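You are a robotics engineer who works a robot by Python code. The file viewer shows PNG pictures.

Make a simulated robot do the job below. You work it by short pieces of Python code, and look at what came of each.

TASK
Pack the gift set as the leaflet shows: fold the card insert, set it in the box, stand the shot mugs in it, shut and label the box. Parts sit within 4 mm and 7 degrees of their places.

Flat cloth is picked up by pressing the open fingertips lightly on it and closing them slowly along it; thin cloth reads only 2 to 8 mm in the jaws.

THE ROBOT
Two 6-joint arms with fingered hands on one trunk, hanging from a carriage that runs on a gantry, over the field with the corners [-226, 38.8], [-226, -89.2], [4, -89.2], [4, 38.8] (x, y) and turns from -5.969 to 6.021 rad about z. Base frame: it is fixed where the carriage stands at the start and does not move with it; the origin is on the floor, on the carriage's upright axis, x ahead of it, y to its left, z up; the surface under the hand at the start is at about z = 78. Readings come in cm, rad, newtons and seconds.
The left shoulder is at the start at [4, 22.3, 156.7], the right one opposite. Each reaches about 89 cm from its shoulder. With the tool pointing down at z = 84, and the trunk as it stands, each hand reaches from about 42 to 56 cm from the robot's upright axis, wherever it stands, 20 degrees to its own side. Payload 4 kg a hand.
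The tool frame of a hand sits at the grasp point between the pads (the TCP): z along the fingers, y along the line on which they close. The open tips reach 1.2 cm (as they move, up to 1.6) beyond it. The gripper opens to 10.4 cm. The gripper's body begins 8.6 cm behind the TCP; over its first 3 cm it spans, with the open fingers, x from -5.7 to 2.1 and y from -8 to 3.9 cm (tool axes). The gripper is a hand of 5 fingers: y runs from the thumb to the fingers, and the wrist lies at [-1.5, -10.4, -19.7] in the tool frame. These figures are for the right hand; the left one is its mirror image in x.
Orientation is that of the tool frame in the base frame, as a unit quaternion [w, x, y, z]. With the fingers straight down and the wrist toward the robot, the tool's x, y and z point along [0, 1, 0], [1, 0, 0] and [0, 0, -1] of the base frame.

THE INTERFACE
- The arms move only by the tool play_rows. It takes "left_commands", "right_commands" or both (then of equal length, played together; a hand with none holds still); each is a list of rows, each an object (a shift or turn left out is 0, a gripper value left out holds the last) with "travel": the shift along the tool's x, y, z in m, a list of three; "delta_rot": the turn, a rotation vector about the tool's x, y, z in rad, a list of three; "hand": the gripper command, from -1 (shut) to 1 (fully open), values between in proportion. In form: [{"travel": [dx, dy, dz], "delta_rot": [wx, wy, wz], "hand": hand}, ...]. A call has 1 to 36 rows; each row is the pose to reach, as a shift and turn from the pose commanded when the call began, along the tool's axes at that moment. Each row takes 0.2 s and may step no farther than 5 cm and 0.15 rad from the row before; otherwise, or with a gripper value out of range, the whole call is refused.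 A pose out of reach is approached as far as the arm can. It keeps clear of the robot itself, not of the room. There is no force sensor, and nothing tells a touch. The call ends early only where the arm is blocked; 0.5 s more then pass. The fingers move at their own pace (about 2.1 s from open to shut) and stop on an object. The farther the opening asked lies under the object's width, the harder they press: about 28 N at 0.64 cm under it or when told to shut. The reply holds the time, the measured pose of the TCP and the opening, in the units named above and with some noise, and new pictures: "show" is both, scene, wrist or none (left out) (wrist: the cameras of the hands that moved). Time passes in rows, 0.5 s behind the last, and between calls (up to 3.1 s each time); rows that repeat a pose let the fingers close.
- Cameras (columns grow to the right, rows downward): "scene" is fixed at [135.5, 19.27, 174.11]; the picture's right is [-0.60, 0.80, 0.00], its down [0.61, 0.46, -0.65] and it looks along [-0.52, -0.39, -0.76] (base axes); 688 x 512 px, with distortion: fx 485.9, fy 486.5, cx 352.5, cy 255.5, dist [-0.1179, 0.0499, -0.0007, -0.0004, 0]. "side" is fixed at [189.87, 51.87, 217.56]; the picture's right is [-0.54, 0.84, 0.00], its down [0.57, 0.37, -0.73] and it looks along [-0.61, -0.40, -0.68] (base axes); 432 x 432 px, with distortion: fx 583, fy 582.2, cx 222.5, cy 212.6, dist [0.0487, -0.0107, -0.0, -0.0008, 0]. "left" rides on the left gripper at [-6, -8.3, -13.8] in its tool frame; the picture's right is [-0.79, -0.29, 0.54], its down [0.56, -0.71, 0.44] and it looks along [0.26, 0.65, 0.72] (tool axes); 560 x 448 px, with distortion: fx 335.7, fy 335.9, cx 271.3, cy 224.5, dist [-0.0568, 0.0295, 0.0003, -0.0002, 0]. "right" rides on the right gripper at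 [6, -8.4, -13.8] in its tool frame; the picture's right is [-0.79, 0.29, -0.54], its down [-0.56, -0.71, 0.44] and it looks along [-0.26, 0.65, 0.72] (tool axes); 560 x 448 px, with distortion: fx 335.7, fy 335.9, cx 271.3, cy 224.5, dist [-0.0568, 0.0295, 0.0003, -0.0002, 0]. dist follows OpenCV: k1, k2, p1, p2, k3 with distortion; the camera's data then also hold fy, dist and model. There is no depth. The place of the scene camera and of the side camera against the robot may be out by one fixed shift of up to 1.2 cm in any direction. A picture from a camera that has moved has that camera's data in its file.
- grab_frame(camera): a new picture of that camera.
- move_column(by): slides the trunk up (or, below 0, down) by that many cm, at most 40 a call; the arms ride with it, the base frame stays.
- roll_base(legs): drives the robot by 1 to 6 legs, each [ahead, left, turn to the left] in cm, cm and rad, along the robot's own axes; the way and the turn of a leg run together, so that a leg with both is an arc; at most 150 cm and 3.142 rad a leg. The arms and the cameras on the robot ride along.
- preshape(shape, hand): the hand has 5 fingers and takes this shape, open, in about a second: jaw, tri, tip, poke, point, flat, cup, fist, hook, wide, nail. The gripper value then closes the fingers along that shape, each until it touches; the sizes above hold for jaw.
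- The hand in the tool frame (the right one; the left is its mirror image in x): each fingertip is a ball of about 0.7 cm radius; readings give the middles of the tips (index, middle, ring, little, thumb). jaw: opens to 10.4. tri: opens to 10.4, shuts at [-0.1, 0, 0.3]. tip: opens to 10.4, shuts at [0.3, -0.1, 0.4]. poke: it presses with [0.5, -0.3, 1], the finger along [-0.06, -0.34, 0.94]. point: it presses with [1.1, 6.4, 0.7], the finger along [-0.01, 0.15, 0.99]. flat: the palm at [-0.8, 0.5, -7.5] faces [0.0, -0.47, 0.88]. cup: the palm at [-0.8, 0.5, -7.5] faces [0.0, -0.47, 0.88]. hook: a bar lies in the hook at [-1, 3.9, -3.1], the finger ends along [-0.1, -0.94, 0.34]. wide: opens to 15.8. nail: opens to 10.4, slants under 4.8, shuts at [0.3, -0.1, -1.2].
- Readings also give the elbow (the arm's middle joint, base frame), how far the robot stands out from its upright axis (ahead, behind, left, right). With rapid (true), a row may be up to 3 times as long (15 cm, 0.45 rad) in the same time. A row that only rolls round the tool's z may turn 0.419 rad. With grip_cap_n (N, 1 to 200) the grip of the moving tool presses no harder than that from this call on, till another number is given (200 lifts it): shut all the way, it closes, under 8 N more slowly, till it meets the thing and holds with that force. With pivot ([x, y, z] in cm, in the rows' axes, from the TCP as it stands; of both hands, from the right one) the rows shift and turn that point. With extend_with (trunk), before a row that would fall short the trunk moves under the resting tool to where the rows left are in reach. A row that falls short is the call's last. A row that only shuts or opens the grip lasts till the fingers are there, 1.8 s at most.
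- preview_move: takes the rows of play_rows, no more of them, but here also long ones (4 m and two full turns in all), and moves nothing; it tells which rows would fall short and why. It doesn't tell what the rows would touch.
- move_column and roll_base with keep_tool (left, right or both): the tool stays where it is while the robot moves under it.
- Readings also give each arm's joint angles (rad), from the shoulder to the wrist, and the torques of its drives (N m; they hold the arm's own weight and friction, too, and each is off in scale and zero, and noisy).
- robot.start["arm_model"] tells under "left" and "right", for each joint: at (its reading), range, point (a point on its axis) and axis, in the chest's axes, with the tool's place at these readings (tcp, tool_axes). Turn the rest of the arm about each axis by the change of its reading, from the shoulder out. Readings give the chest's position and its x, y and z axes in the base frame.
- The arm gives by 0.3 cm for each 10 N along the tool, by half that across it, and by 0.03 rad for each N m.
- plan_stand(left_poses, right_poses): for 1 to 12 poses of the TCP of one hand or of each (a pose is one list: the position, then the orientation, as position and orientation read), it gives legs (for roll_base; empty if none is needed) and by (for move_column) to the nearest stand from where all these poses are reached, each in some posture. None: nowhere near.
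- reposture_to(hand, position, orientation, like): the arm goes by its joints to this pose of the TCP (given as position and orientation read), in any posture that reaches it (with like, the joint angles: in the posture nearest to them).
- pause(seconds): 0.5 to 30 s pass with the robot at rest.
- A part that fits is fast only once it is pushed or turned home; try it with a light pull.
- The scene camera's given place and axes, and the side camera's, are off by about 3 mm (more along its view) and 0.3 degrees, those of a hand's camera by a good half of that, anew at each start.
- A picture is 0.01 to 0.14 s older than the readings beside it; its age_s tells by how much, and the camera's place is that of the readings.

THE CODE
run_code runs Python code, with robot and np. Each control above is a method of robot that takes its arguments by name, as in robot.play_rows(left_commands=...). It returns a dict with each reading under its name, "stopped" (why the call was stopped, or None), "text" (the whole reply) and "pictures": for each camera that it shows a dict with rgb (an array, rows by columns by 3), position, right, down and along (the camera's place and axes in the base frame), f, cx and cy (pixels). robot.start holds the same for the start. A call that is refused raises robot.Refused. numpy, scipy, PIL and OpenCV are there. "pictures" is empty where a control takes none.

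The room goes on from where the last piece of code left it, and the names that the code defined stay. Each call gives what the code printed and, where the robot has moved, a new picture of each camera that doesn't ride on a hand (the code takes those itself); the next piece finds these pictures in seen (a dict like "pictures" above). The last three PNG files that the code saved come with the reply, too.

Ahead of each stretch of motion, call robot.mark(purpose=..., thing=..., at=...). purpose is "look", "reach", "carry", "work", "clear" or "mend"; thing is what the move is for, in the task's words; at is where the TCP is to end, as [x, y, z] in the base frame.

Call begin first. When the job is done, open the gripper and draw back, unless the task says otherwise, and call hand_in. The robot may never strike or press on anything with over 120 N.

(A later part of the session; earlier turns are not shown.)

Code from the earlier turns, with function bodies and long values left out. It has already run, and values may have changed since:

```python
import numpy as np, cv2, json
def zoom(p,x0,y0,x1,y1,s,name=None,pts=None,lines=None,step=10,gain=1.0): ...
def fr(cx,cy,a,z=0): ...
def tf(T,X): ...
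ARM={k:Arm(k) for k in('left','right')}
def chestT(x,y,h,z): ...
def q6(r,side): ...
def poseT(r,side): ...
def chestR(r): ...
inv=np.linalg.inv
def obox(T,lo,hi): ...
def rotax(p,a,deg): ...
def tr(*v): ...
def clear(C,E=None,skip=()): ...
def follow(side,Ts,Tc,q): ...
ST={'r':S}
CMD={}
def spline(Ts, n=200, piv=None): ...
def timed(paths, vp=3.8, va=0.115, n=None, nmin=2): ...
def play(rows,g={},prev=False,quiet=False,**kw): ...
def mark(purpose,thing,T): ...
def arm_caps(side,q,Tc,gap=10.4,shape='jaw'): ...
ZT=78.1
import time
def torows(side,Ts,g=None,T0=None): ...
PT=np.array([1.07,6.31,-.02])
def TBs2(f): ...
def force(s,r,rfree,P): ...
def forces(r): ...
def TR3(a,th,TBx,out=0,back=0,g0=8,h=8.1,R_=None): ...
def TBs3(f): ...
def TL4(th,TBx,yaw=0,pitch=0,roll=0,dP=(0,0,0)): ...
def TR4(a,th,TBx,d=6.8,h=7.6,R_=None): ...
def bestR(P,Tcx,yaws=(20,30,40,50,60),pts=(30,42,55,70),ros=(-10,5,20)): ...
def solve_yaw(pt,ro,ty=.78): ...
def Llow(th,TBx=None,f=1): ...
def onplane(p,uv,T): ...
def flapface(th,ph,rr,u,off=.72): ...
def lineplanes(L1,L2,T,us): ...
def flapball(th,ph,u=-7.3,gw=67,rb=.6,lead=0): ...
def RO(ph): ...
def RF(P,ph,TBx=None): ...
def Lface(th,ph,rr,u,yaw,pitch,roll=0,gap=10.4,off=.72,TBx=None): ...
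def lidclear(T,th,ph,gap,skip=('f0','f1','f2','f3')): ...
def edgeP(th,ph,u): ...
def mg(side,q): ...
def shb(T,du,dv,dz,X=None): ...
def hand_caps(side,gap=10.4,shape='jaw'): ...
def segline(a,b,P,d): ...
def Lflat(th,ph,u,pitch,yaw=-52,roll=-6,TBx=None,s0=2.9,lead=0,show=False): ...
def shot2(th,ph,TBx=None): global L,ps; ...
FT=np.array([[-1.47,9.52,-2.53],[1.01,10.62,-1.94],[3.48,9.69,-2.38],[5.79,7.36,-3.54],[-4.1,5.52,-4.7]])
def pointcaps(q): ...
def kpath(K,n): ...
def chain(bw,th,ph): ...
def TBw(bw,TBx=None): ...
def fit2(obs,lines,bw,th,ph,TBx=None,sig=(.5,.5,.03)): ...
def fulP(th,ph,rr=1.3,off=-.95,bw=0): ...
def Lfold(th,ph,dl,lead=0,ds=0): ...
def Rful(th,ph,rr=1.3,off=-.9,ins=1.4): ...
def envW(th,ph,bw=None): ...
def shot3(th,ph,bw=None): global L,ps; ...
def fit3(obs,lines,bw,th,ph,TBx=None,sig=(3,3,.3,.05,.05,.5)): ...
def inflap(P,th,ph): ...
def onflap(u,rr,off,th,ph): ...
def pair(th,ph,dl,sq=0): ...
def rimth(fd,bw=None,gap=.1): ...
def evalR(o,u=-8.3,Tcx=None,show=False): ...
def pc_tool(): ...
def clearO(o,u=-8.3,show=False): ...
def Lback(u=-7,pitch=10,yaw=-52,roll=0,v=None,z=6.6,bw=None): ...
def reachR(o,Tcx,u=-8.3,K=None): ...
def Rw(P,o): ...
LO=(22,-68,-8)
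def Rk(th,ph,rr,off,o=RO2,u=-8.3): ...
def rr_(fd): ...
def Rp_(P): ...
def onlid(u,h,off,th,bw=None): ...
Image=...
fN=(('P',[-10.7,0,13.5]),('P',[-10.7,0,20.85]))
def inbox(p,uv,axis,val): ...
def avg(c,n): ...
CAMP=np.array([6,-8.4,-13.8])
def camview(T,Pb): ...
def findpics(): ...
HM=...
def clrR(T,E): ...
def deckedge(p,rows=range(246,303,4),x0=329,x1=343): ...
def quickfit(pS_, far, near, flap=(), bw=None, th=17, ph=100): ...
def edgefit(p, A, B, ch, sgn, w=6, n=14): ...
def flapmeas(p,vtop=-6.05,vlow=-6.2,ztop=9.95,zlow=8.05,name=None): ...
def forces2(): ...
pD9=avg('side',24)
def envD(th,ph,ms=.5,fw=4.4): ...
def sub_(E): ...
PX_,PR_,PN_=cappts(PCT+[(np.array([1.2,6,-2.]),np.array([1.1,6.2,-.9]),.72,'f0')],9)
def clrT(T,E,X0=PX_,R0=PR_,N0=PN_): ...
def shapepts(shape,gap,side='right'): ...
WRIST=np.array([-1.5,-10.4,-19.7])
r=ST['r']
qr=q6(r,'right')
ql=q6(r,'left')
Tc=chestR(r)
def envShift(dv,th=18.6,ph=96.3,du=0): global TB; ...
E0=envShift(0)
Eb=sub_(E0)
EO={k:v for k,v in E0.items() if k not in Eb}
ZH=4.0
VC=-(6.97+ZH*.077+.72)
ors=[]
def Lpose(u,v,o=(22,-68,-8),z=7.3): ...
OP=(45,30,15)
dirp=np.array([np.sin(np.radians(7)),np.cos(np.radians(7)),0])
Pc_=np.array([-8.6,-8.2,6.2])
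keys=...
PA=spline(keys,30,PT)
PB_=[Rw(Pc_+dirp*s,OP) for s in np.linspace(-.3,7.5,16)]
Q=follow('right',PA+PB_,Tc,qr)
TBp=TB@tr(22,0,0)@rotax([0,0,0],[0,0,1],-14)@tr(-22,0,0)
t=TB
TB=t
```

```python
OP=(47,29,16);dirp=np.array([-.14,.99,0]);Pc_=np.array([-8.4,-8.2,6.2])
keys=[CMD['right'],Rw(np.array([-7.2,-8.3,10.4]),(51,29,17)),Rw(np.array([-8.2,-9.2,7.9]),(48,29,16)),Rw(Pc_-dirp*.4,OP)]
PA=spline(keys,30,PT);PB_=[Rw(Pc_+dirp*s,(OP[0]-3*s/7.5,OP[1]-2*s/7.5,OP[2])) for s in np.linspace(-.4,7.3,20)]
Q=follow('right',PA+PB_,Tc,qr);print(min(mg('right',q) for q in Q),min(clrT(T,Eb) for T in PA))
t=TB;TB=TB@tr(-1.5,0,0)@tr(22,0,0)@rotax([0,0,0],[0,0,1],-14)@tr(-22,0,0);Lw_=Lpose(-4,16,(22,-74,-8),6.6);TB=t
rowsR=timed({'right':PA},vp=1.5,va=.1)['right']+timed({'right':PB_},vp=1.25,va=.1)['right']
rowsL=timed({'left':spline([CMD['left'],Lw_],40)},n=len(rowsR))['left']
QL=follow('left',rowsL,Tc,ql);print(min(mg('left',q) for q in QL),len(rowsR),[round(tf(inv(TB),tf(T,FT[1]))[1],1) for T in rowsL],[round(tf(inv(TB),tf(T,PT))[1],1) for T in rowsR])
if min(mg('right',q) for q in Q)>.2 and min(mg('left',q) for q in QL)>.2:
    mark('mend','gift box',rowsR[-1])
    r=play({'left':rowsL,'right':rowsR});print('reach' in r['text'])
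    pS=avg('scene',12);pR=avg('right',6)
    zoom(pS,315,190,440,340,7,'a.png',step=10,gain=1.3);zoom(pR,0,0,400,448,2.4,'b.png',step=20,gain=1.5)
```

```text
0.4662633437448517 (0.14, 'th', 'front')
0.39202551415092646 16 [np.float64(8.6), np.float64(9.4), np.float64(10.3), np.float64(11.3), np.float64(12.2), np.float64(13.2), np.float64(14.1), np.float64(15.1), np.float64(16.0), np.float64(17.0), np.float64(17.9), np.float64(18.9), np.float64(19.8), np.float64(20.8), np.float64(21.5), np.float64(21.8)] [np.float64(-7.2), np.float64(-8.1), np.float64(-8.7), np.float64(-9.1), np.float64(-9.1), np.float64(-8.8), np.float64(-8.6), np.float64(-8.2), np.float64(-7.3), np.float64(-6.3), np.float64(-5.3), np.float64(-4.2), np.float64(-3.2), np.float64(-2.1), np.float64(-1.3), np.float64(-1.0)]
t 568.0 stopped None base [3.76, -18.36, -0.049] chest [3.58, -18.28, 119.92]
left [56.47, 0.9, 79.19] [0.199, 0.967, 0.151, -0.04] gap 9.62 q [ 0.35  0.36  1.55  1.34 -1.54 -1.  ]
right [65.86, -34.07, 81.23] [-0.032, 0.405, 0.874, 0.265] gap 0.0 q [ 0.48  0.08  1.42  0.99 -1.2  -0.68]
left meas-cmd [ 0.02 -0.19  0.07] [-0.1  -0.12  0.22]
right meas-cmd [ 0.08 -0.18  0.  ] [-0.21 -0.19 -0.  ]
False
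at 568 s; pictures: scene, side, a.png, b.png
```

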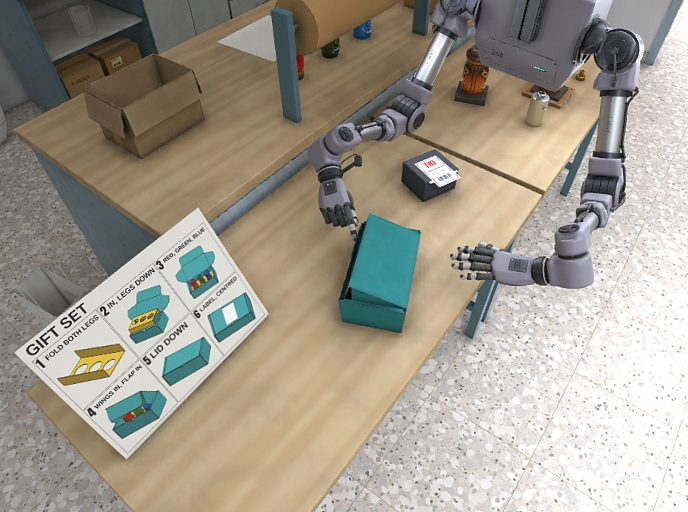

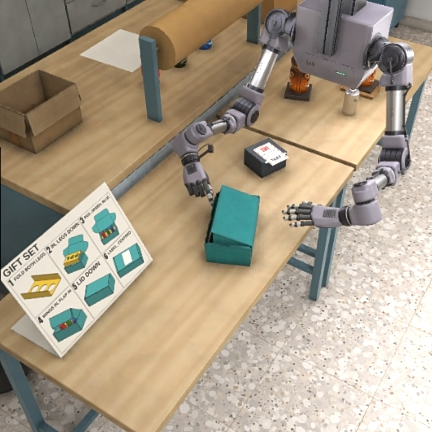

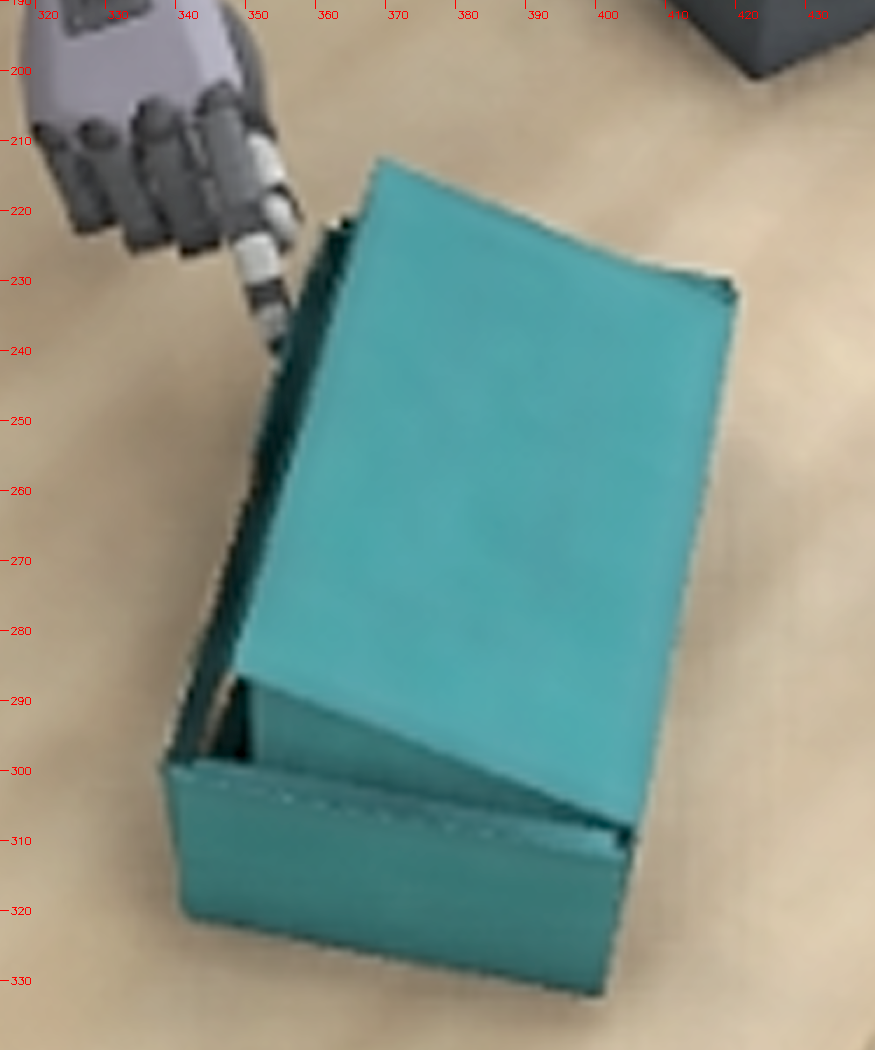

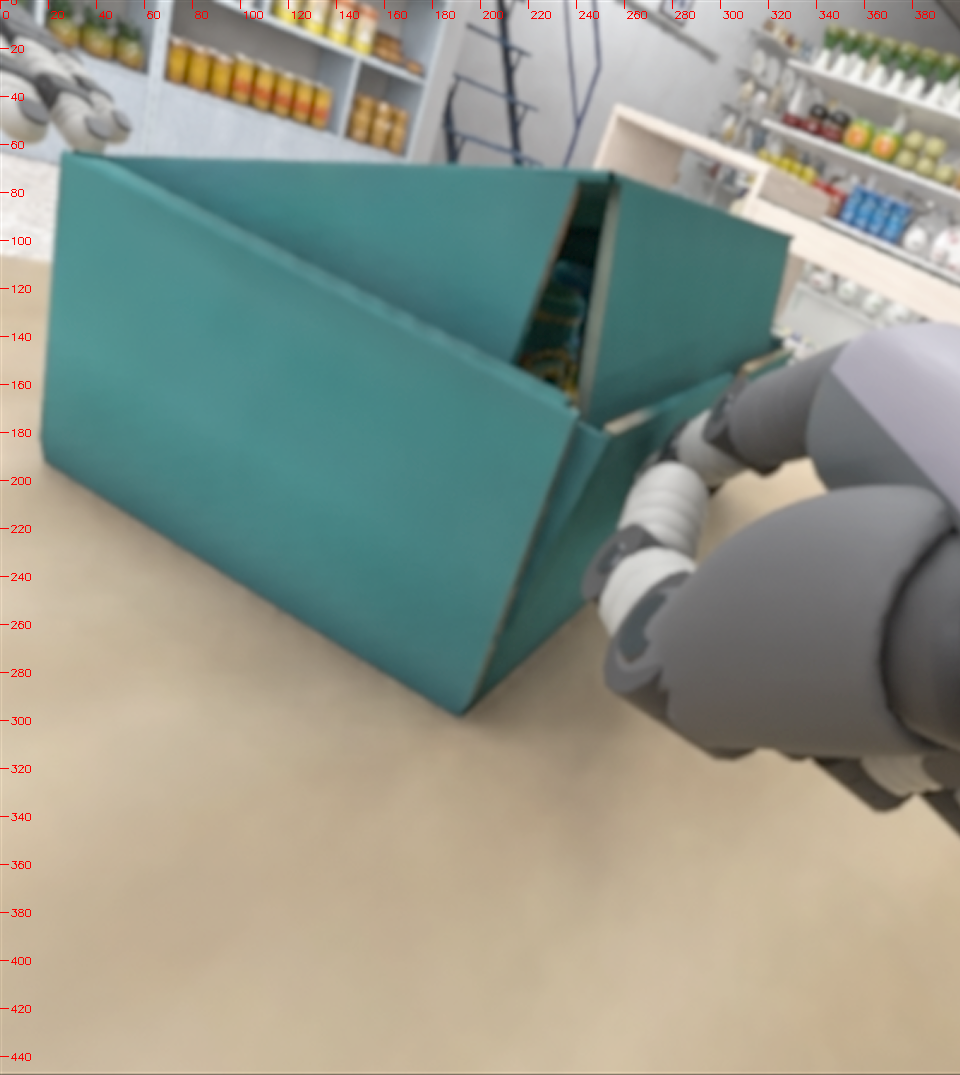

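```python
pS10=pS;pR10=avg('right',16)
obs=[(pS10,('B',[12.35,-6.95,0]),(341.3,321.2)),(pS10,('B',[12.35,6.95,0]),(401.2,332.6)),(pS10,('L',[11.28,0,13.5]),(348.3,286.1)),(pS10,('L',[-11.28,0,13.5]),(369.3,212.3)),
(pS10,('B',[12.35,6.95,8.23]),(405.7,312.3)),(pS10,('B',[-12.35,6.95,8.23]),(419.6,230)),(pS10,('L',[11.28,0,0]),(406.2,308.3)),(pS10,('L',[-11.28,0,0]),(420.7,232.5)),
(pR10,('B',[-12.35,-6.95,0]),(192.5,299)),(pR10,('B',[-12.35,-6.95,8.23]),(241,172.5)),(pR10,('B',[-12.35,6.95,0]),(17,192)),(pR10,('B',[-12.35,6.95,8.23]),(26,63.5)),(pR10,('L',[-11.28,0,13.5]),(254,72.5))]
lines=[(pR10,*fN,(255,85)),(pR10,*fN,(243.5,165))]
Tg_=TB@tr(-1.5,0,0)@tr(15,0,0)@rotax([0,0,0],[0,0,1],-18)@tr(-15,0,0)
X,(bw,th,ph)=fit3(obs,lines,2.6,18.6,96,Tg_,sig=(3,3,.3,.003,.003,.1))
TB=fr(X[0,3],X[1,3],np.arctan2(X[1,0],X[0,0]),ZT);print(TB[:2,3],tf(inv(TB),tf(poseT(ST['r'],'right'),PT)),tf(inv(TB),tf(CMD['right'],PT)),tf(inv(TB),tf(CMD['left'],FT)).round(1))
print(tf(inv(TB),np.array(pR10['position'],float)))
p2=dict(pR10);zoom(p2,205,70,265,180,9,'a.png',step=5,gain=2.6)
qr=q6(ST['r'],'right');E0=envShift(0);Eb=sub_(E0);hB=np.degrees(np.arctan2(TB[1,0],TB[0,0]))
for dy,pit,rol in[(10,25,20),(14,25,10),(14,22,14),(14,25,20),(18,25,10),(14,30,15),(18,20,18)]:
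    o=(hB+dy,pit,rol);Q2=follow('right',[Rw(np.array([0,v,4.2]),o) for v in(VC+6,VC,VC-4,VC-8.4)],Tc,qr);m=PN_!='f0'
    print(np.round(o),clrT(Rw(np.array([0,VC,4.2]),o),Eb,PX_[m],PR_[m],PN_[m]),None if Q2 is None else Q2.round(2).tolist())
```

```text
res [ 0.8 -0.   0.2 -0.5  0.5 -0.3 -0.1  0.4 -2.7 -0.3 -0.6 -0.1  0.9 -0.  -1.2  1.4 -0.9  0.2 -1.1 -0.4 -0.3  0.2  1.5  0.1 -0.2 -0.   0.8 -0.1] 
d [1.53 0.48] [ 0.3 -0.1  0. ] bw,th,ph [ 2.6 18.6 96.4] chain [[7.28, 8.26], [-5.51, 12.57], [-7.07, 5.39]] 
corner z NF NB FF FB [0.11 0.09 0.09 0.08] from start [-6.3   4.47] 24.4
[ 73.5  -18.78] [-8.08 -8.64  6.2 ] [-8.07 -8.45  6.2 ] [[ -9.1  17.4   7.1]
 [ -6.9  15.9   6.6]
 [ -4.3  16.5   6.3]
 [ -1.6  18.7   6.2]
 [-10.9  22.3   8. ]]
[-27.23 -12.03  13.3 ]
[34. 25. 20.] (0.19, 'th', 'front') [[0.53, -0.18, 1.25, 0.67, -1.01, -0.54], [0.63, -0.06, 1.12, 0.82, -1.0, -0.61], [0.71, 0.02, 0.98, 0.93, -1.0, -0.68], [0.84, 0.09, 0.74, 1.06, -0.98, -0.82]]
[38. 25. 10.] (0.28, 'th', 'front') [[0.54, -0.19, 1.26, 0.62, -1.02, -0.7], [0.64, -0.07, 1.13, 0.77, -1.01, -0.76], [0.72, 0.01, 0.99, 0.88, -1.0, -0.83], [0.84, 0.08, 0.76, 1.0, -0.98, -0.96]]
[38. 22. 14.] (0.37, 'th', 'front') [[0.58, -0.18, 1.22, 0.63, -1.08, -0.63], [0.68, -0.06, 1.08, 0.77, -1.07, -0.7], [0.77, 0.01, 0.93, 0.87, -1.06, -0.78], [0.92, 0.08, 0.65, 1.0, -1.02, -0.93]]
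[38. 25. 20.] (0.47, 'th', 'front') [[0.58, -0.15, 1.19, 0.76, -1.05, -0.61], [0.68, -0.03, 1.03, 0.91, -1.04, -0.69], [0.78, 0.04, 0.86, 1.01, -1.04, -0.79], [1.02, 0.11, 0.4, 1.18, -0.99, -1.05]]
[42. 25. 10.] (0.56, 'th', 'front') [[0.59, -0.16, 1.2, 0.71, -1.06, -0.76], [0.69, -0.04, 1.04, 0.85, -1.05, -0.84], [0.79, 0.03, 0.87, 0.96, -1.04, -0.93], [0.99, 0.1, 0.49, 1.11, -1.0, -1.15]]
[38. 30. 15.] (0.33, 'th', 'front') [[0.52, -0.16, 1.24, 0.78, -0.95, -0.72], [0.62, -0.04, 1.09, 0.93, -0.95, -0.79], [0.71, 0.04, 0.94, 1.05, -0.95, -0.88], [0.86, 0.11, 0.66, 1.19, -0.95, -1.05]]
[42. 20. 18.] (0.76, 'th', 'front') None
at 568 s; pictures: a.png
```

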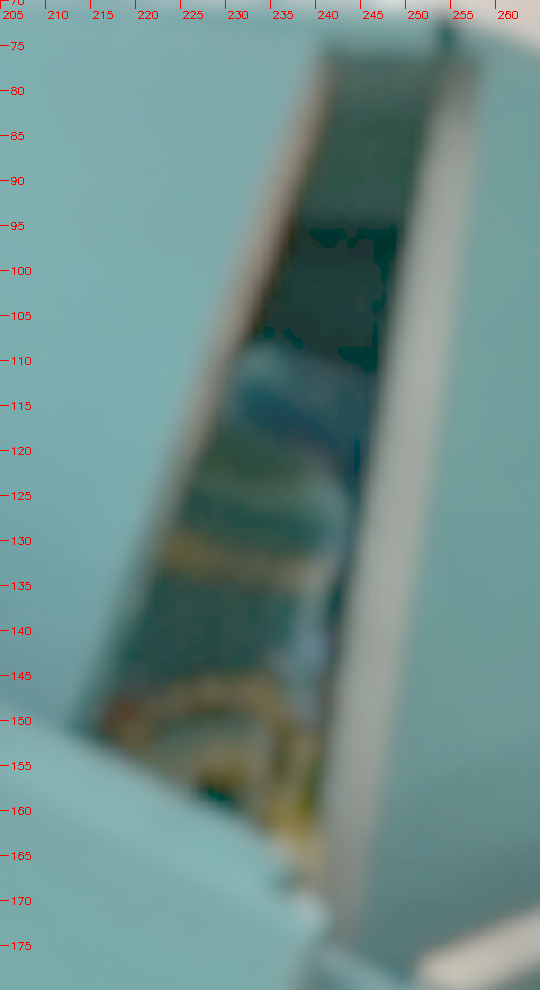

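```python
ZH=3.6;V0=-16.6;vs=np.array([V0,V0+3.2,V0+8.8,V0+14.4])
def oS_(v):
    t=(v-V0)/14.4;return (36.5+2.5*t,25+2*t,11+11*t)
KS_=[Rw(np.array([0,v,ZH]),oS_(v)) for v in vs]
keys=[CMD['right'],Rw(np.array([-6.2,-11.8,5.6]),(41,26.5,14)),KS_[0]]
PA=spline(keys,30,PT);Q=follow('right',PA+KS_,Tc,qr);print(Q[-4:].round(2),min(mg('right',q) for q in Q))
m=PN_!='f0';print(clrT(Rw(np.array([0,-8.1,ZH]),oS_(-8.1)),{**Eb,'table':E0['table']},PX_[m],PR_[m],PN_[m]),min(clrT(T,Eb) for T in PA[2:]),min(clear(arm_caps('right',q,Tc,0,'tip'),EO)[0] for q in Q))
rows=timed({'right':PA},vp=3,va=.1)['right']
pv_=robot.preview_move(right_commands=torows('right',rows+KS_[1:]));print(pv_['text'])
```

```text
[[ 0.82  0.08  0.78  0.99 -0.96 -0.93]
 [ 0.75  0.04  0.9   0.95 -0.98 -0.84]
 [ 0.65 -0.04  1.05  0.89 -1.   -0.73]
 [ 0.58 -0.13  1.15  0.84 -1.02 -0.65]] 0.22191531666272168
(0.52, 'th', 'front') (1.35, 'f0', 'front') (-0.9, 'th', 'table')
every row is in reach
right fingertips at the last pose, as now bent (base frame): [[74.5, -20.8, 81.7], [69.2, -28.5, 82.6], [69.9, -30.0, 82.3], [70.7, -31.5, 82.1], [71.1, -23.2, 82.8]]
at 568 s; pictures: scene, side
```

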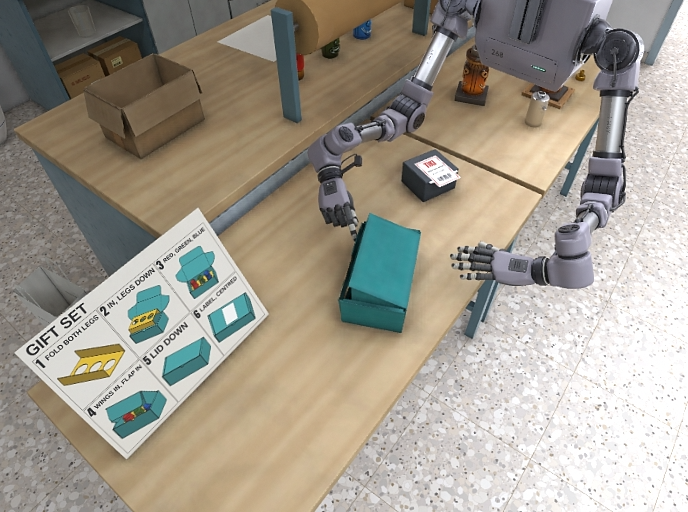

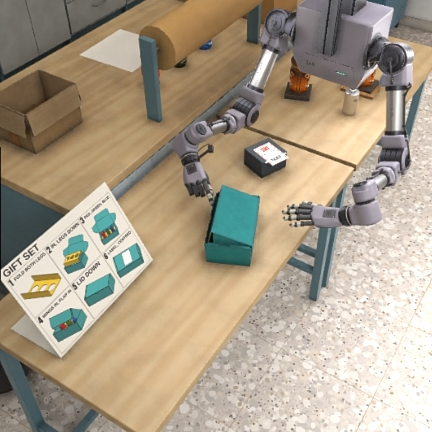

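```python
print(min(clear(pointcaps(q),EO)[0] for q in Q))
mark('mend','card insert',KS_[-1])
r=play({'right':rows},quiet=True);t_a=r['time'];print('reach' in r['text'],tf(inv(TB),tf(poseT(r,'right'),PT)))
r=play({'right':KS_[1:]},rapid=True);print('reach' in r['text'],r['time']-t_a,tf(inv(TB),tf(poseT(r,'right'),PT)))
pS11=avg('scene',16);pR11=avg('right',16)
zoom(pS11,345,190,470,350,6.5,'a.png',step=10,gain=1.3);zoom(pR11,0,0,400,448,2.4,'b.png',step=20,gain=1.8)
```

```text
(1.0, 'elbow', 'printer')
False [  0.02 -16.69   3.44]
t 570.8 stopped None base [3.76, -18.36, -0.049] chest [3.6, -18.31, 119.92]
right [70.21, -24.24, 78.56] [-0.066, 0.452, 0.843, 0.285] gap 0.0 q [ 0.59 -0.13  1.13  0.84 -1.01 -0.65]
right meas-cmd [ 0.21  0.01 -0.07] [-0.34 -0.16 -0.13]
False 1.1999999999999318 [ 0.2  -2.27  3.53]
at 571 s; pictures: scene, side, a.png, b.png
```

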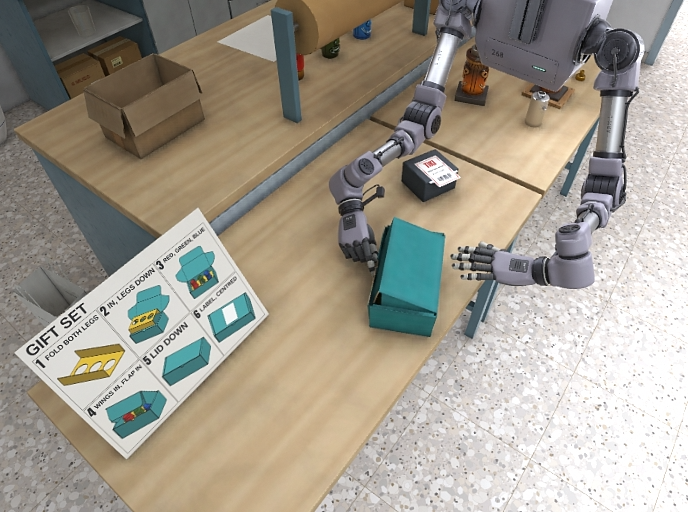

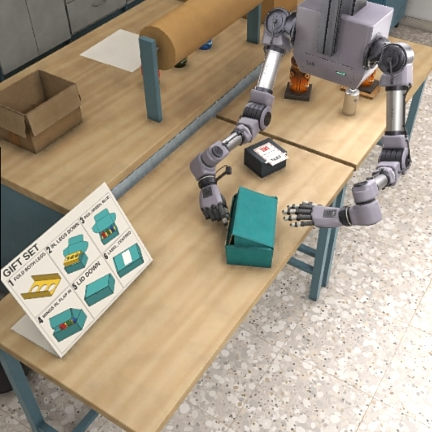

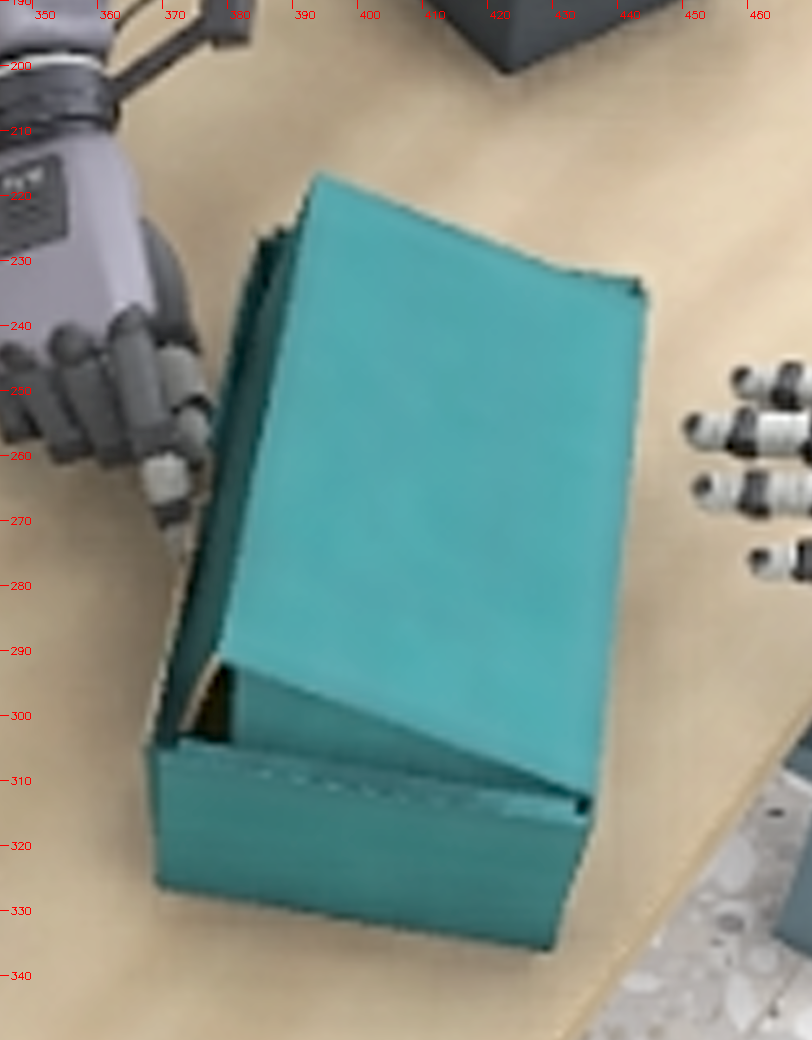

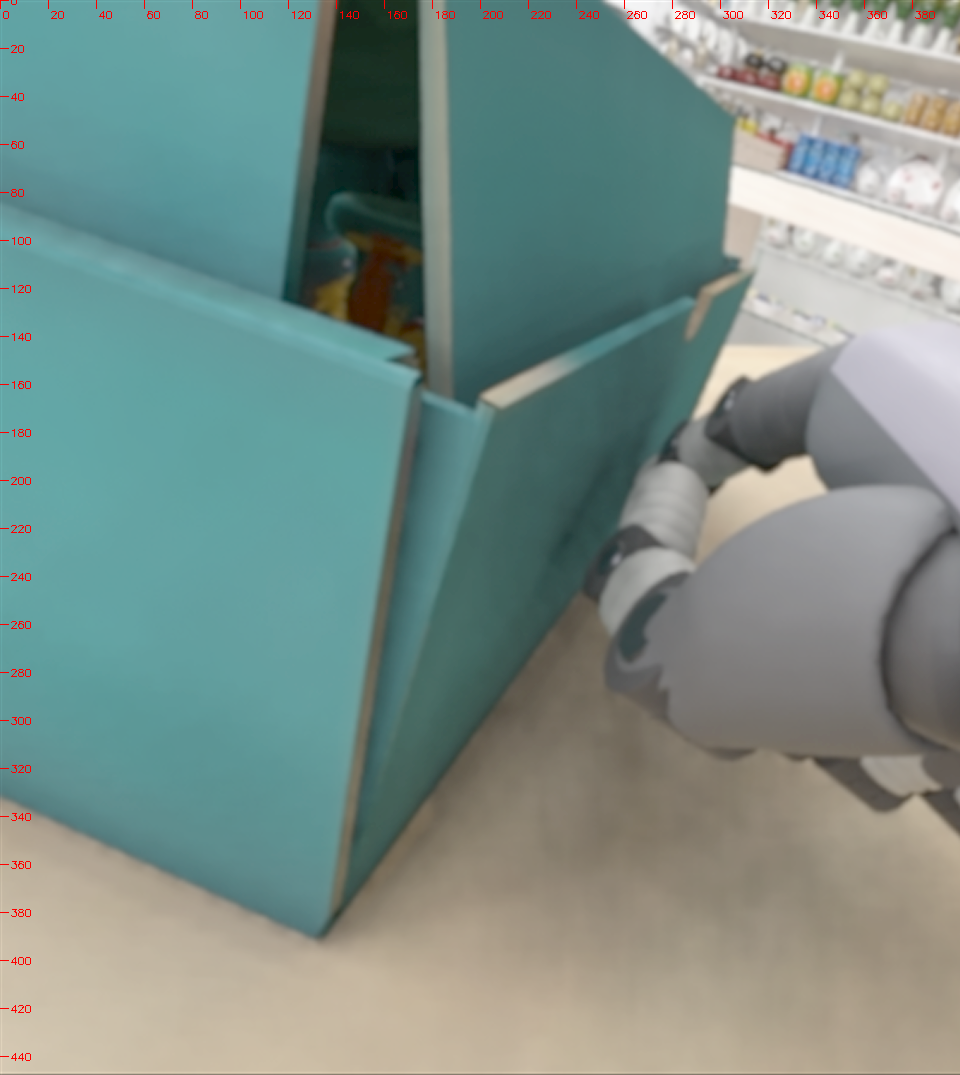

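```python
obs=[(pS11,('B',[12.35,-6.95,0]),(368.9,326.7)),(pS11,('B',[12.35,6.95,0]),(430.2,336.6)),(pS11,('L',[11.28,0,13.5]),(379.2,291.6)),(pS11,('L',[-11.28,0,13.5]),(393.8,216.3)),
(pS11,('B',[12.35,6.95,8.23]),(436.2,316.5)),(pS11,('B',[-12.35,6.95,8.23]),(443.6,232.6)),(pS11,('L',[11.28,0,0]),(436.7,312.5)),(pS11,('L',[-11.28,0,0]),(445.3,235.3)),
(pR11,('B',[-12.35,-6.95,0]),(133.5,392)),(pR11,('B',[-12.35,-6.95,8.23]),(174,156)),(pR11,('L',[11.28,0,13.5]),(306.5,49))]
lines=[(pR11,*fN,(179.5,20)),(pR11,*fN,(183.3,150)),(pR11,('B',[-12.35,-6.95,0]),('B',[-12.35,6.95,0]),(0,332)),(pR11,('B',[-12.35,-6.95,0]),('B',[12.35,-6.95,0]),(225,268))]
TBpre=TB.copy()
X,(bw,th,ph)=fit3(obs,lines,2.6,18.6,96,TB@tr(0,5.9,0),sig=(3,3,.3,.003,.003,.1))
TB=fr(X[0,3],X[1,3],np.arctan2(X[1,0],X[0,0]),ZT);print(TB[:2,3],tf(inv(TB),tf(poseT(ST['r'],'right'),PT)),tf(inv(TB),tf(CMD['left'],FT)).round(1))
print('cams',[tf(inv(TB),np.array(p['position'],float)).round(1) for p in(pS11,pD9,pR11)])
pS11=avg('scene',40);pD11=avg('side',40)
Ld=[tf(TB,[[-10.9,-5.98+s,4.35],[10.9,-5.98+s,4.35]]) for s in (0,.87,-.5)]
a=zoom(pS11,366,286,388,312,28,None,step=5,gain=3);b=zoom(pS11,366,286,388,312,28,None,lines=Ld,step=5,gain=3)
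Image.fromarray(np.hstack([a,b])).save('a.png')
for y in(297,300,302):
    print([(round(inbox(pS11,(x,y),2,4.35)[1],2),pS11['f32'][y,x].round().astype(int).tolist()) for x in range(373,382)])
zoom(pR11,115,55,195,165,9,'b.png',step=5,gain=2.4)
```

```text
res [ 1.3 -0.1 -0.2 -0.3  0.  -0.7  0.2 -0.3 -2.6 -0.1 -0.5  0.7  0.8 -0.  -1.5  1.9  0.1  0.2 -0.7 -0.1 -0.3  0.3  0.6 -0.2 -0.2  0.2] 
d [-0.13  0.26] [1.5 0.  0. ] bw,th,ph [ 2.9 19.1 97.1] chain [[7.32, 8.26], [-5.43, 12.67], [-6.96, 5.49]] 
corner z NF NB FF FB [0.08 0.08 0.06 0.06] from start [-8.96 10.02] 25.9
[ 70.84 -13.23] [ 0.11 -8.43  3.53] [[ -8.7  11.5   7.1]
 [ -6.5   9.9   6.6]
 [ -3.9  10.5   6.3]
 [ -1.1  12.6   6.2]
 [-10.4  16.4   8. ]]
cams [array([71.5,  0.7, 95.1]), array([134.9,   6.5, 138.6]), array([-19.3, -10.4,  10.8])]
[(np.float64(-7.05), [16, 29, 28]), (np.float64(-6.83), [34, 42, 35]), (np.float64(-6.6), [82, 81, 68]), (np.float64(-6.38), [81, 76, 61]), (np.float64(-6.15), [29, 24, 11]), (np.float64(-5.93), [11, 10, 0]), (np.float64(-5.7), [9, 12, 3]), (np.float64(-5.48), [7, 19, 13]), (np.float64(-5.25), [32, 61, 59])]
[(np.float64(-6.91), [33, 38, 33]), (np.float64(-6.69), [77, 76, 67]), (np.float64(-6.47), [47, 44, 35]), (np.float64(-6.24), [8, 6, 0]), (np.float64(-6.02), [10, 9, 1]), (np.float64(-5.79), [11, 12, 3]), (np.float64(-5.57), [9, 12, 4]), (np.float64(-5.35), [5, 18, 13]), (np.float64(-5.12), [33, 62, 61])]
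[(np.float64(-6.82), [55, 61, 57]), (np.float64(-6.6), [46, 51, 45]), (np.float64(-6.38), [8, 13, 9]), (np.float64(-6.15), [4, 8, 3]), (np.float64(-5.93), [10, 12, 5]), (np.float64(-5.71), [13, 14, 6]), (np.float64(-5.48), [9, 13, 6]), (np.float64(-5.26), [8, 21, 17]), (np.float64(-5.04), [33, 61, 60])]
at 571 s; pictures: a.png, b.png
```

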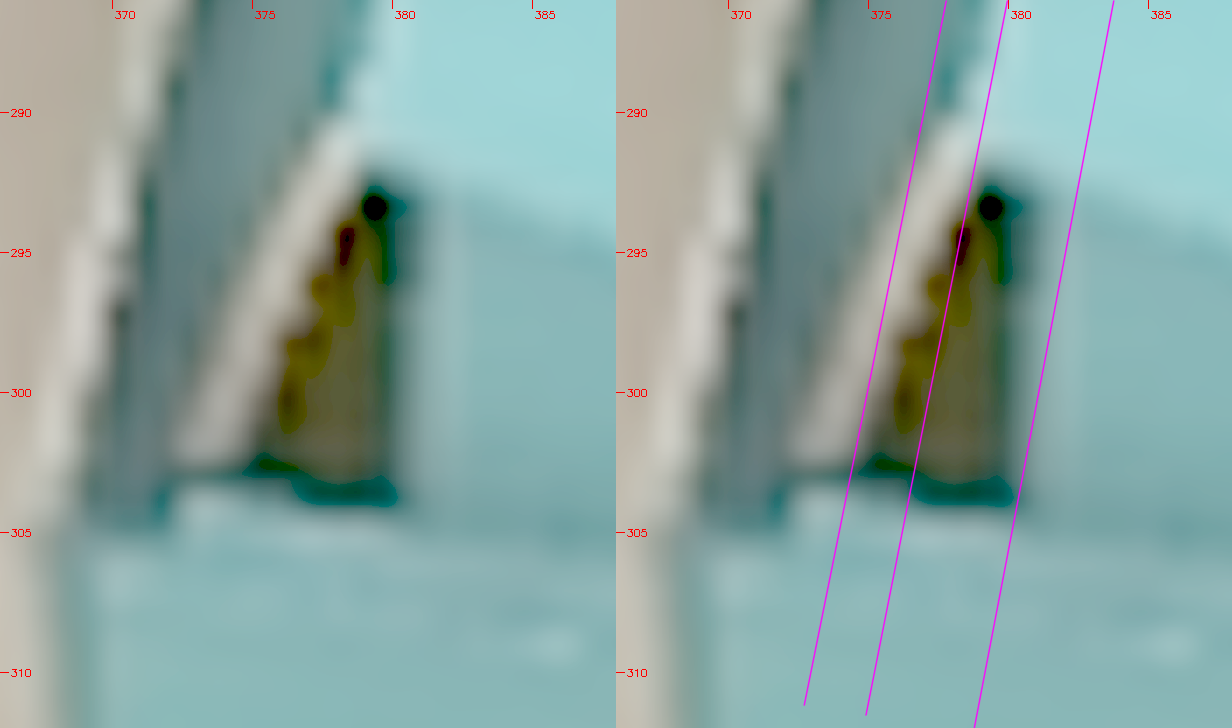

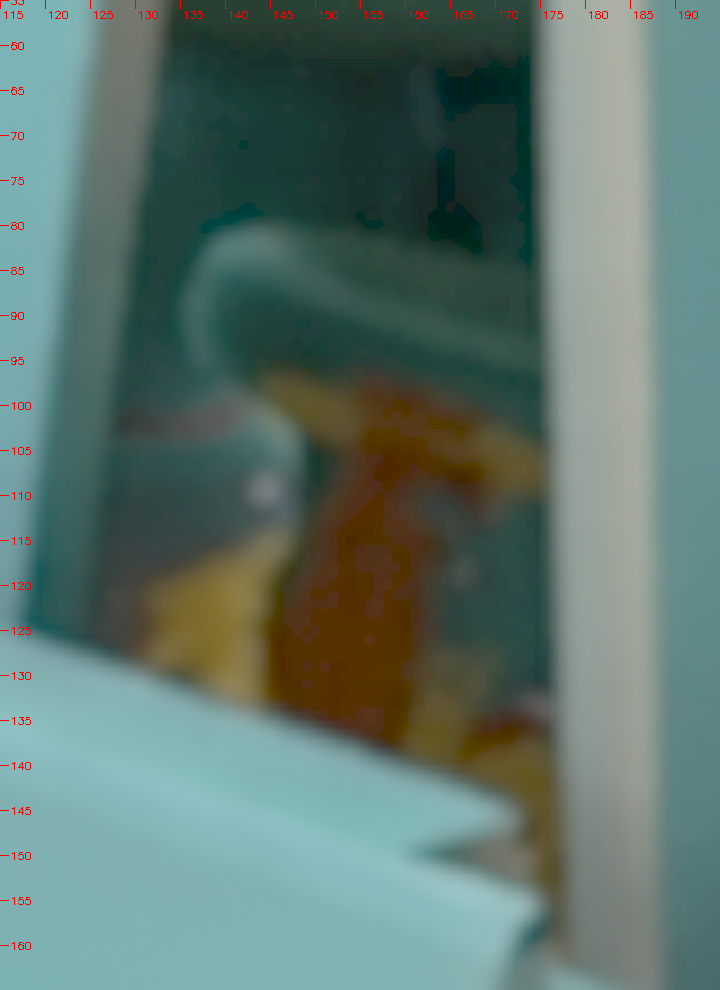

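```python
def tangent(p,uv,uc,side,rad):
    o=tf(inv(TB),np.array(p['position'],float));P=inbox(p,uv,0,uc);d=(P-o)[:2];d/=np.linalg.norm(d);n=np.array([-d[1],d[0]])
    # centre (uc,v) with n.(c-o)=side*rad
    v=o[1]+(side*rad-n[0]*(uc-o[0]))/n[1];s=(np.array([uc,v])-o[:2])@d;return round(v,2),round(o[2]+(P[2]-o[2])*s/np.linalg.norm((P-o)[:2]),2)
for rad in(2.0,2.2):print(rad,'red',tangent(pR11,(148.7,107),-7.2,1,rad),'green',tangent(pR11,(135,89),0,-1,rad))
e1=edgefit(pR11,[-12.35,-6.95,6.5],[-12.35,-6.95,3.2],(0,1,0),-1,w=9);print(np.array([inbox(pR11,e,0,-12.35) for e in e1]).mean(0),inbox(pR11,(133.5,392),2,0))
t=TB;TB=TBpre
for rad in(2.0,2.2):print('before',rad,'green right',tangent(pR10,(243.5,127),0,1,rad),'blue left',tangent(pR10,(230,113),7.2,-1,rad))
TB=t
hB=np.degrees(np.arctan2(TB[1,0],TB[0,0]));qr=q6(ST['r'],'right');BW=2.9
W_=np.array([[-11.3,-6.2,8.4],[-11.3,-4.7,8.4],[-11.3,-5.3,11.5]])
for P,o in[([-6.1,-7.2,11.1],(12,29,18)),([-6.1,-7.4,12],(12,29,18)),([-5.4,-4.8,13.9],(11,26,14)),([-5.4,-4.8,13.9],(12,26,8)),([-4,-4.8,13.9],(12,26,8)),([-4,-4.8,13.9],(12,30,12)),([-2,-4.8,13.9],(12,30,12)),([-2,-4.8,13.9],(14,34,12))]:
    T=Rw(np.array(P,float),(hB+o[0],o[1],o[2]));c,uv=camview(T,W_);Q=follow('right',[T],Tc,qr)
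    k=(c[2]-4.35)/(c[2]-8.4);print(P,o,c,uv,[round(-cv2.pointPolygonTest(HM,tuple(map(float,x)),True)) for x in uv],'deck v',(c[1]+(W_[:2,1]-c[1])*k).round(1),None if Q is None else Q[0].round(2))
```

```text
2.0 red (np.float64(-0.98), np.float64(7.85)) green (np.float64(-0.37), np.float64(7.45))
2.2 red (np.float64(-0.75), np.float64(7.83)) green (np.float64(-0.61), np.float64(7.47))
[-12.35  -7.08   4.89] [-12.3   -7.03   0.  ]
before 2.0 green right (np.float64(0.4), np.float64(7.93)) blue left (np.float64(0.79), np.float64(7.54))
before 2.2 green right (np.float64(0.62), np.float64(7.92)) blue left (np.float64(0.57), np.float64(7.55))
[-6.1, -7.2, 11.1] (12, 29, 18) [-25.9  -8.2  17.3] [[230.0, 265.0], [203.0, 254.0], [232.0, 204.0]] [16, 38, 24] deck v [-5.3 -3.1] [ 0.38 -0.17  1.68  0.67 -1.22 -0.46]
[-6.1, -7.4, 12] (12, 29, 18) [-25.9  -8.4  18.2] [[221.0, 278.0], [195.0, 267.0], [222.0, 219.0]] [29, 50, 27] deck v [-5.3 -3.2] [ 0.39 -0.16  1.7   0.67 -1.23 -0.44]
[-5.4, -4.8, 13.9] (11, 26, 14) [-24.9  -5.2  20.9] [[244.0, 333.0], [219.0, 320.0], [251.0, 281.0]] [42, 51, 1] deck v [-6.5 -4.5] [ 0.41 -0.29  1.75  0.47 -1.32 -0.45]
[-5.4, -4.8, 13.9] (12, 26, 8) [-25.1  -4.8  20.5] [[232.0, 328.0], [208.0, 313.0], [245.0, 277.0]] [47, 55, 6] deck v [-6.7 -4.7] [ 0.4  -0.32  1.75  0.41 -1.32 -0.55]
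[-4, -4.8, 13.9] (12, 26, 8) [-23.7  -4.8  20.5] [[223.0, 347.0], [197.0, 330.0], [237.0, 292.0]] [67, 74, 19] deck v [-6.7 -4.7] [ 0.44 -0.32  1.7   0.41 -1.29 -0.55]
[-4, -4.8, 13.9] (12, 30, 12) [-24.   -5.1  19.4] [[236.0, 349.0], [208.0, 334.0], [246.0, 289.0]] [59, 69, 11] deck v [-6.6 -4.6] [ 0.41 -0.29  1.7   0.51 -1.22 -0.53]
[-2, -4.8, 13.9] (12, 30, 12) [-22.   -5.1  19.4] [[223.0, 381.0], [191.0, 364.0], [233.0, 315.0]] [92, 102, 38] deck v [-6.6 -4.6] [ 0.46 -0.3   1.62  0.51 -1.19 -0.53]
[-2, -4.8, 13.9] (14, 34, 12) [-22.3  -5.6  18.1] [[224.0, 375.0], [191.0, 357.0], [235.0, 302.0]] [87, 97, 27] deck v [-6.5 -4.3] [ 0.44 -0.26  1.6   0.61 -1.13 -0.59]
at 571 s; pictures: none, as the robot has not moved
```

```python
ql=q6(ST['r'],'left');TBnow=TB.copy()
for cx_,cy_,hh in[(76.4,-22.6,26),(76.4,-22.6,30),(76.4,-22.6,34)]:
    TB=fr(cx_,cy_,np.radians(hh),ZT);print('box',hh)
    for um,yw,pit,rol in[(-1.3,hh-110,22,-8),(-1.3,hh-110,30,-8),(-1.3,hh-110,15,-8),(-2.5,hh-110,22,-8),(0,hh-102,22,-8),(0,hh-96,22,-8),(-1.3,hh-106,22,-14)]:
        T=Lpose(um,8,(pit,yw,rol),6.8);Q=follow('left',[T],Tc,np.array([.6,.05,1.1,1,-1.55,-1.1]));print('  L',um,yw,pit,rol,tf(inv(TB),tf(T,FT[1:3])).round(1).tolist(),None if Q is None else Q[0].round(2))
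    for u in(0,-1.5):
      for o in[(14,29,18),(18,29,18),(18,27,12)]:
        T=Rw(np.array([u,-6.8,9.2]),(hh+o[0],o[1],o[2]));c=tf(inv(TB),tf(T,CAMP));Q=follow('right',[T],Tc,np.array([.8,.1,1,1.1,-1.2,-.9]))
        print('  R',u,o,c.round(1),camview(T,np.array([[-11.3,-5.4,8.4],[-11.3,-5.4,10.8]]))[1],None if Q is None else Q[0].round(2))
TB=TBnow
```

```text
box 26
  L -1.3 -84 22 -8 [[-1.3, 8.0, 6.8], [1.4, 8.1, 6.5]] None
  L -1.3 -84 30 -8 [[-1.3, 8.0, 6.8], [1.3, 8.1, 6.4]] None
  L -1.3 -84 15 -8 [[-1.3, 8.0, 6.8], [1.4, 8.1, 6.6]] None
  L -2.5 -84 22 -8 [[-2.5, 8.0, 6.8], [0.2, 8.1, 6.5]] None
  L 0 -76 22 -8 [[-0.0, 8.0, 6.8], [2.6, 8.5, 6.5]] [ 0.88  0.1   0.72  1.09 -1.48 -1.31]
  L 0 -70 22 -8 [[-0.0, 8.0, 6.8], [2.5, 8.8, 6.5]] [ 0.72  0.1   1.02  1.07 -1.44 -1.13]
  L -1.3 -80 22 -14 [[-1.3, 8.0, 6.8], [1.3, 8.3, 6.3]] None
  R 0 (14, 29, 18) [-19.7  -8.5  15.4] [[167.0, 292.0], [186.0, 227.0]] [ 0.77  0.02  0.99  0.99 -1.06 -0.74]
  R 0 (18, 29, 18) [-19.6  -9.8  15.4] [[148.0, 280.0], [164.0, 215.0]] [ 0.85  0.05  0.85  1.07 -1.1  -0.85]
  R 0 (18, 27, 12) [-19.5  -9.3  15.7] [[144.0, 273.0], [168.0, 211.0]] [ 0.83  0.03  0.92  0.97 -1.1  -0.85]
  R -1.5 (14, 29, 18) [-21.2  -8.5  15.4] [[188.0, 271.0], [206.0, 212.0]] [ 0.71  0.04  1.09  0.99 -1.08 -0.7 ]
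  R -1.5 (18, 29, 18) [-21.1  -9.8  15.4] [[173.0, 262.0], [189.0, 203.0]] [ 0.78  0.06  0.97  1.06 -1.13 -0.79]
  R -1.5 (18, 27, 12) [-21.   -9.3  15.7] [[171.0, 256.0], [193.0, 200.0]] [ 0.77  0.04  1.03  0.96 -1.13 -0.81]
box 30
  L -1.3 -80 22 -8 [[-1.3, 8.0, 6.8], [1.4, 8.1, 6.5]] [ 0.89  0.09  0.7   1.09 -1.53 -1.35]
  L -1.3 -80 30 -8 [[-1.3, 8.0, 6.8], [1.3, 8.1, 6.4]] [ 0.99  0.11  0.4   1.25 -1.45 -1.56]
  L -1.3 -80 15 -8 [[-1.3, 8.0, 6.8], [1.4, 8.1, 6.6]] [ 0.9   0.06  0.78  0.95 -1.59 -1.26]
  L -2.5 -80 22 -8 [[-2.5, 8.0, 6.8], [0.2, 8.1, 6.5]] [ 0.82  0.08  0.85  1.09 -1.55 -1.28]
  L 0 -72 22 -8 [[0.0, 8.0, 6.8], [2.6, 8.5, 6.5]] [ 0.74  0.1   0.98  1.08 -1.46 -1.16]
  L 0 -66 22 -8 [[0.0, 8.0, 6.8], [2.5, 8.8, 6.5]] [ 0.63  0.08  1.18  1.03 -1.41 -1.02]
  L -1.3 -76 22 -14 [[-1.3, 8.0, 6.8], [1.3, 8.3, 6.3]] [ 0.83  0.09  0.82  1.11 -1.54 -1.17]
  R 0 (14, 29, 18) [-19.7  -8.5  15.4] [[167.0, 292.0], [186.0, 227.0]] [ 0.88  0.04  0.81  1.08 -1.08 -0.86]
  R 0 (18, 29, 18) [-19.6  -9.8  15.4] [[148.0, 280.0], [164.0, 215.0]] [ 1.02  0.06  0.53  1.17 -1.11 -1.04]
  R 0 (18, 27, 12) [-19.5  -9.3  15.7] [[144.0, 273.0], [168.0, 211.0]] [ 0.95  0.04  0.7   1.05 -1.12 -1.  ]
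  R -1.5 (14, 29, 18) [-21.2  -8.5  15.4] [[188.0, 271.0], [206.0, 212.0]] [ 0.81  0.06  0.93  1.07 -1.12 -0.81]
  R -1.5 (18, 29, 18) [-21.1  -9.8  15.4] [[173.0, 262.0], [189.0, 203.0]] [ 0.9   0.07  0.76  1.13 -1.16 -0.93]
  R -1.5 (18, 27, 12) [-21.   -9.3  15.7] [[171.0, 256.0], [193.0, 200.0]] [ 0.87  0.05  0.86  1.04 -1.16 -0.94]
box 34
  L -1.3 -76 22 -8 [[-1.3, 8.0, 6.8], [1.4, 8.1, 6.5]] [ 0.75  0.09  0.97  1.08 -1.51 -1.2 ]
  L -1.3 -76 30 -8 [[-1.3, 8.0, 6.8], [1.3, 8.1, 6.4]] [ 0.75  0.11  0.87  1.24 -1.44 -1.31]
  L -1.3 -76 15 -8 [[-1.3, 8.0, 6.8], [1.4, 8.1, 6.6]] [ 0.78  0.06  1.01  0.94 -1.58 -1.13]
  L -2.5 -76 22 -8 [[-2.5, 8.0, 6.8], [0.2, 8.1, 6.5]] [ 0.7   0.08  1.06  1.07 -1.52 -1.16]
  L 0 -68 22 -8 [[0.0, 8.0, 6.8], [2.6, 8.5, 6.5]] [ 0.64  0.08  1.16  1.04 -1.43 -1.05]
  L 0 -62 22 -8 [[0.0, 8.0, 6.8], [2.5, 8.8, 6.5]] [ 0.55  0.06  1.32  0.98 -1.37 -0.93]
  L -1.3 -72 22 -14 [[-1.3, 8.0, 6.8], [1.3, 8.3, 6.3]] [ 0.71  0.09  1.04  1.09 -1.51 -1.04]
  R 0 (14, 29, 18) [-19.7  -8.5  15.4] [[167.0, 292.0], [186.0, 227.0]] [ 1.11  0.06  0.35  1.2  -1.07 -1.14]
  R 0 (18, 29, 18) [-19.6  -9.8  15.4] [[148.0, 280.0], [164.0, 215.0]] None
  R 0 (18, 27, 12) [-19.5  -9.3  15.7] [[144.0, 273.0], [168.0, 211.0]] None
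  R -1.5 (14, 29, 18) [-21.2  -8.5  15.4] [[188.0, 271.0], [206.0, 212.0]] [ 0.94  0.07  0.69  1.14 -1.14 -0.97]
  R -1.5 (18, 29, 18) [-21.1  -9.8  15.4] [[173.0, 262.0], [189.0, 203.0]] None
  R -1.5 (18, 27, 12) [-21.   -9.3  15.7] [[171.0, 256.0], [193.0, 200.0]] [ 1.04  0.07  0.54  1.12 -1.16 -1.13]
at 571 s; pictures: none, as the robot has not moved
```

```python
TBf=fr(76.3,-22.5,np.radians(31),ZT);ZL=3.7;VL=6.95+ZL*.05+.7
def inT(T_,f,*a,**k):
    global TB
    t=TB;TB=T_
    try:return f(*a,**k)
    finally:TB=t
oL=(20,-79,-8)
Lc=Lpose(-1.4,VL,oL,ZL);Le=inT(TBf,Lpose,-1.4,VL,oL,ZL);dL=Le[:3,3]-Lc[:3,3];print('stroke',dL,dL@TB[:3,:3],np.linalg.norm(dL));SL=np.linalg.norm(dL);eL=dL/SL
print(tf(inv(TB),tf(Lc,FT)).round(2),tf(inv(TBf),tf(Le,FT[1:3])).round(2))
RUN=5.15;Ls_=tr(*(-eL*RUN))@Lc
ss=np.cumsum([2.0,3.4,3.4,3.0,2.0,1.3]);ss=np.r_[ss[ss<RUN+SL-.3],RUN+SL];print(ss)
KL_=[tr(*(eL*s))@Ls_ for s in ss]
PL_=spline([CMD['left'],Ls_],30);QL=follow('left',PL_+KL_,Tc,ql);print(QL[[0,29,-1]].round(2),min(mg('left',q) for q in QL))
E1=envShift(0,19.1,97);EO={k:v for k,v in E1.items() if k not in sub_(E1)}
print(min(clear(arm_caps('left',q,Tc,10,'flat'),E1)[0] for q in QL[:30]),min(clear(arm_caps('left',q,Tc,10,'flat'),EO)[0] for q in QL))
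RA=inT(TBf,Rw,np.array([-6,-8.1,11.6]),(31+12,29,18))
keys=[CMD['right'],Rw(np.array([-1.2,-11.5,5.5]),(40,27.5,21)),RA];PR2=spline(keys,30,PT);QR=follow('right',PR2,Tc,qr);print(QR[[0,10,20,-1]].round(2),min(mg('right',q) for q in QR))
print(min(clrT(T,sub_(E1)) for T in PR2[2:]),clrT(RA,sub_(inT(TBf,envShift,0,19.1,97))),min(clear(pointcaps(q),EO)[0] for q in QR))
```

```text
stroke [ 4.91 -9.71  0.  ] [  0.17 -10.88   0.  ] 10.878182056331331
[[-3.43  9.65  4.22]
 [-1.4   7.83  3.7 ]
 [ 1.24  8.19  3.45]
 [ 4.16 10.09  3.42]
 [-4.7  14.65  5.25]] [[-1.4   7.84  3.7 ]
 [ 1.26  7.96  3.45]]
[ 2.    5.4   8.8  11.8  13.8  15.1  16.03]
[[ 0.35  0.36  1.55  1.35 -1.55 -1.  ]
 [ 0.6   0.37  1.08  1.31 -1.66 -1.3 ]
 [ 0.91  0.08  0.61  1.05 -1.47 -1.41]] 0.34348560792421257
(2.1, 'f1', 'back') (2.7, 'f2', 'table')
[[ 0.58 -0.13  1.15  0.84 -1.02 -0.65]
 [ 0.6  -0.04  1.19  0.91 -1.09 -0.65]
 [ 0.63  0.05  1.22  0.99 -1.15 -0.65]
 [ 0.67  0.13  1.24  1.06 -1.2  -0.65]] 0.2219791305715137
(1.47, 'f0', 'front') (1.99, 'f0', 'flap') (1.0, 'elbow', 'printer')
at 571 s; pictures: none, as the robot has not moved
```

```python
mark('mend','gift box',KL_[-1])
r=play(timed({'left':PL_,'right':PR2},vp=3,va=.1),quiet=True);print('reach' in r['text'],tf(inv(TB),tf(poseT(r,'left'),np.array(r['left_fingertips'][1]))).round(2));t_a=r['time']
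if 'reach' not in r['text'] and not r['stopped']:
    r=play({'left':KL_});print('reach' in r['text'],r['time']-t_a)
pS12=avg('scene',24);pR12=avg('right',24)
zoom(pS12,315,195,440,345,7,'a.png',step=10,gain=1.3);zoom(pR12,0,120,320,440,3.3,'b.png',step=20,gain=1.8)
```

```text
False [-1.45 12.97  3.68]
t 574.6 stopped None base [3.76, -18.36, -0.049] chest [3.57, -18.25, 119.92]
left [67.62, -7.85, 76.64] [0.181, 0.976, 0.108, -0.051] gap 9.62 q [ 0.93  0.08  0.57  1.06 -1.46 -1.42]
left meas-cmd [ 0.06 -0.15  0.1 ] [-0.22 -0.07  0.24]
False 1.8999999999999773
at 575 s; pictures: scene, side, a.png, b.png
```

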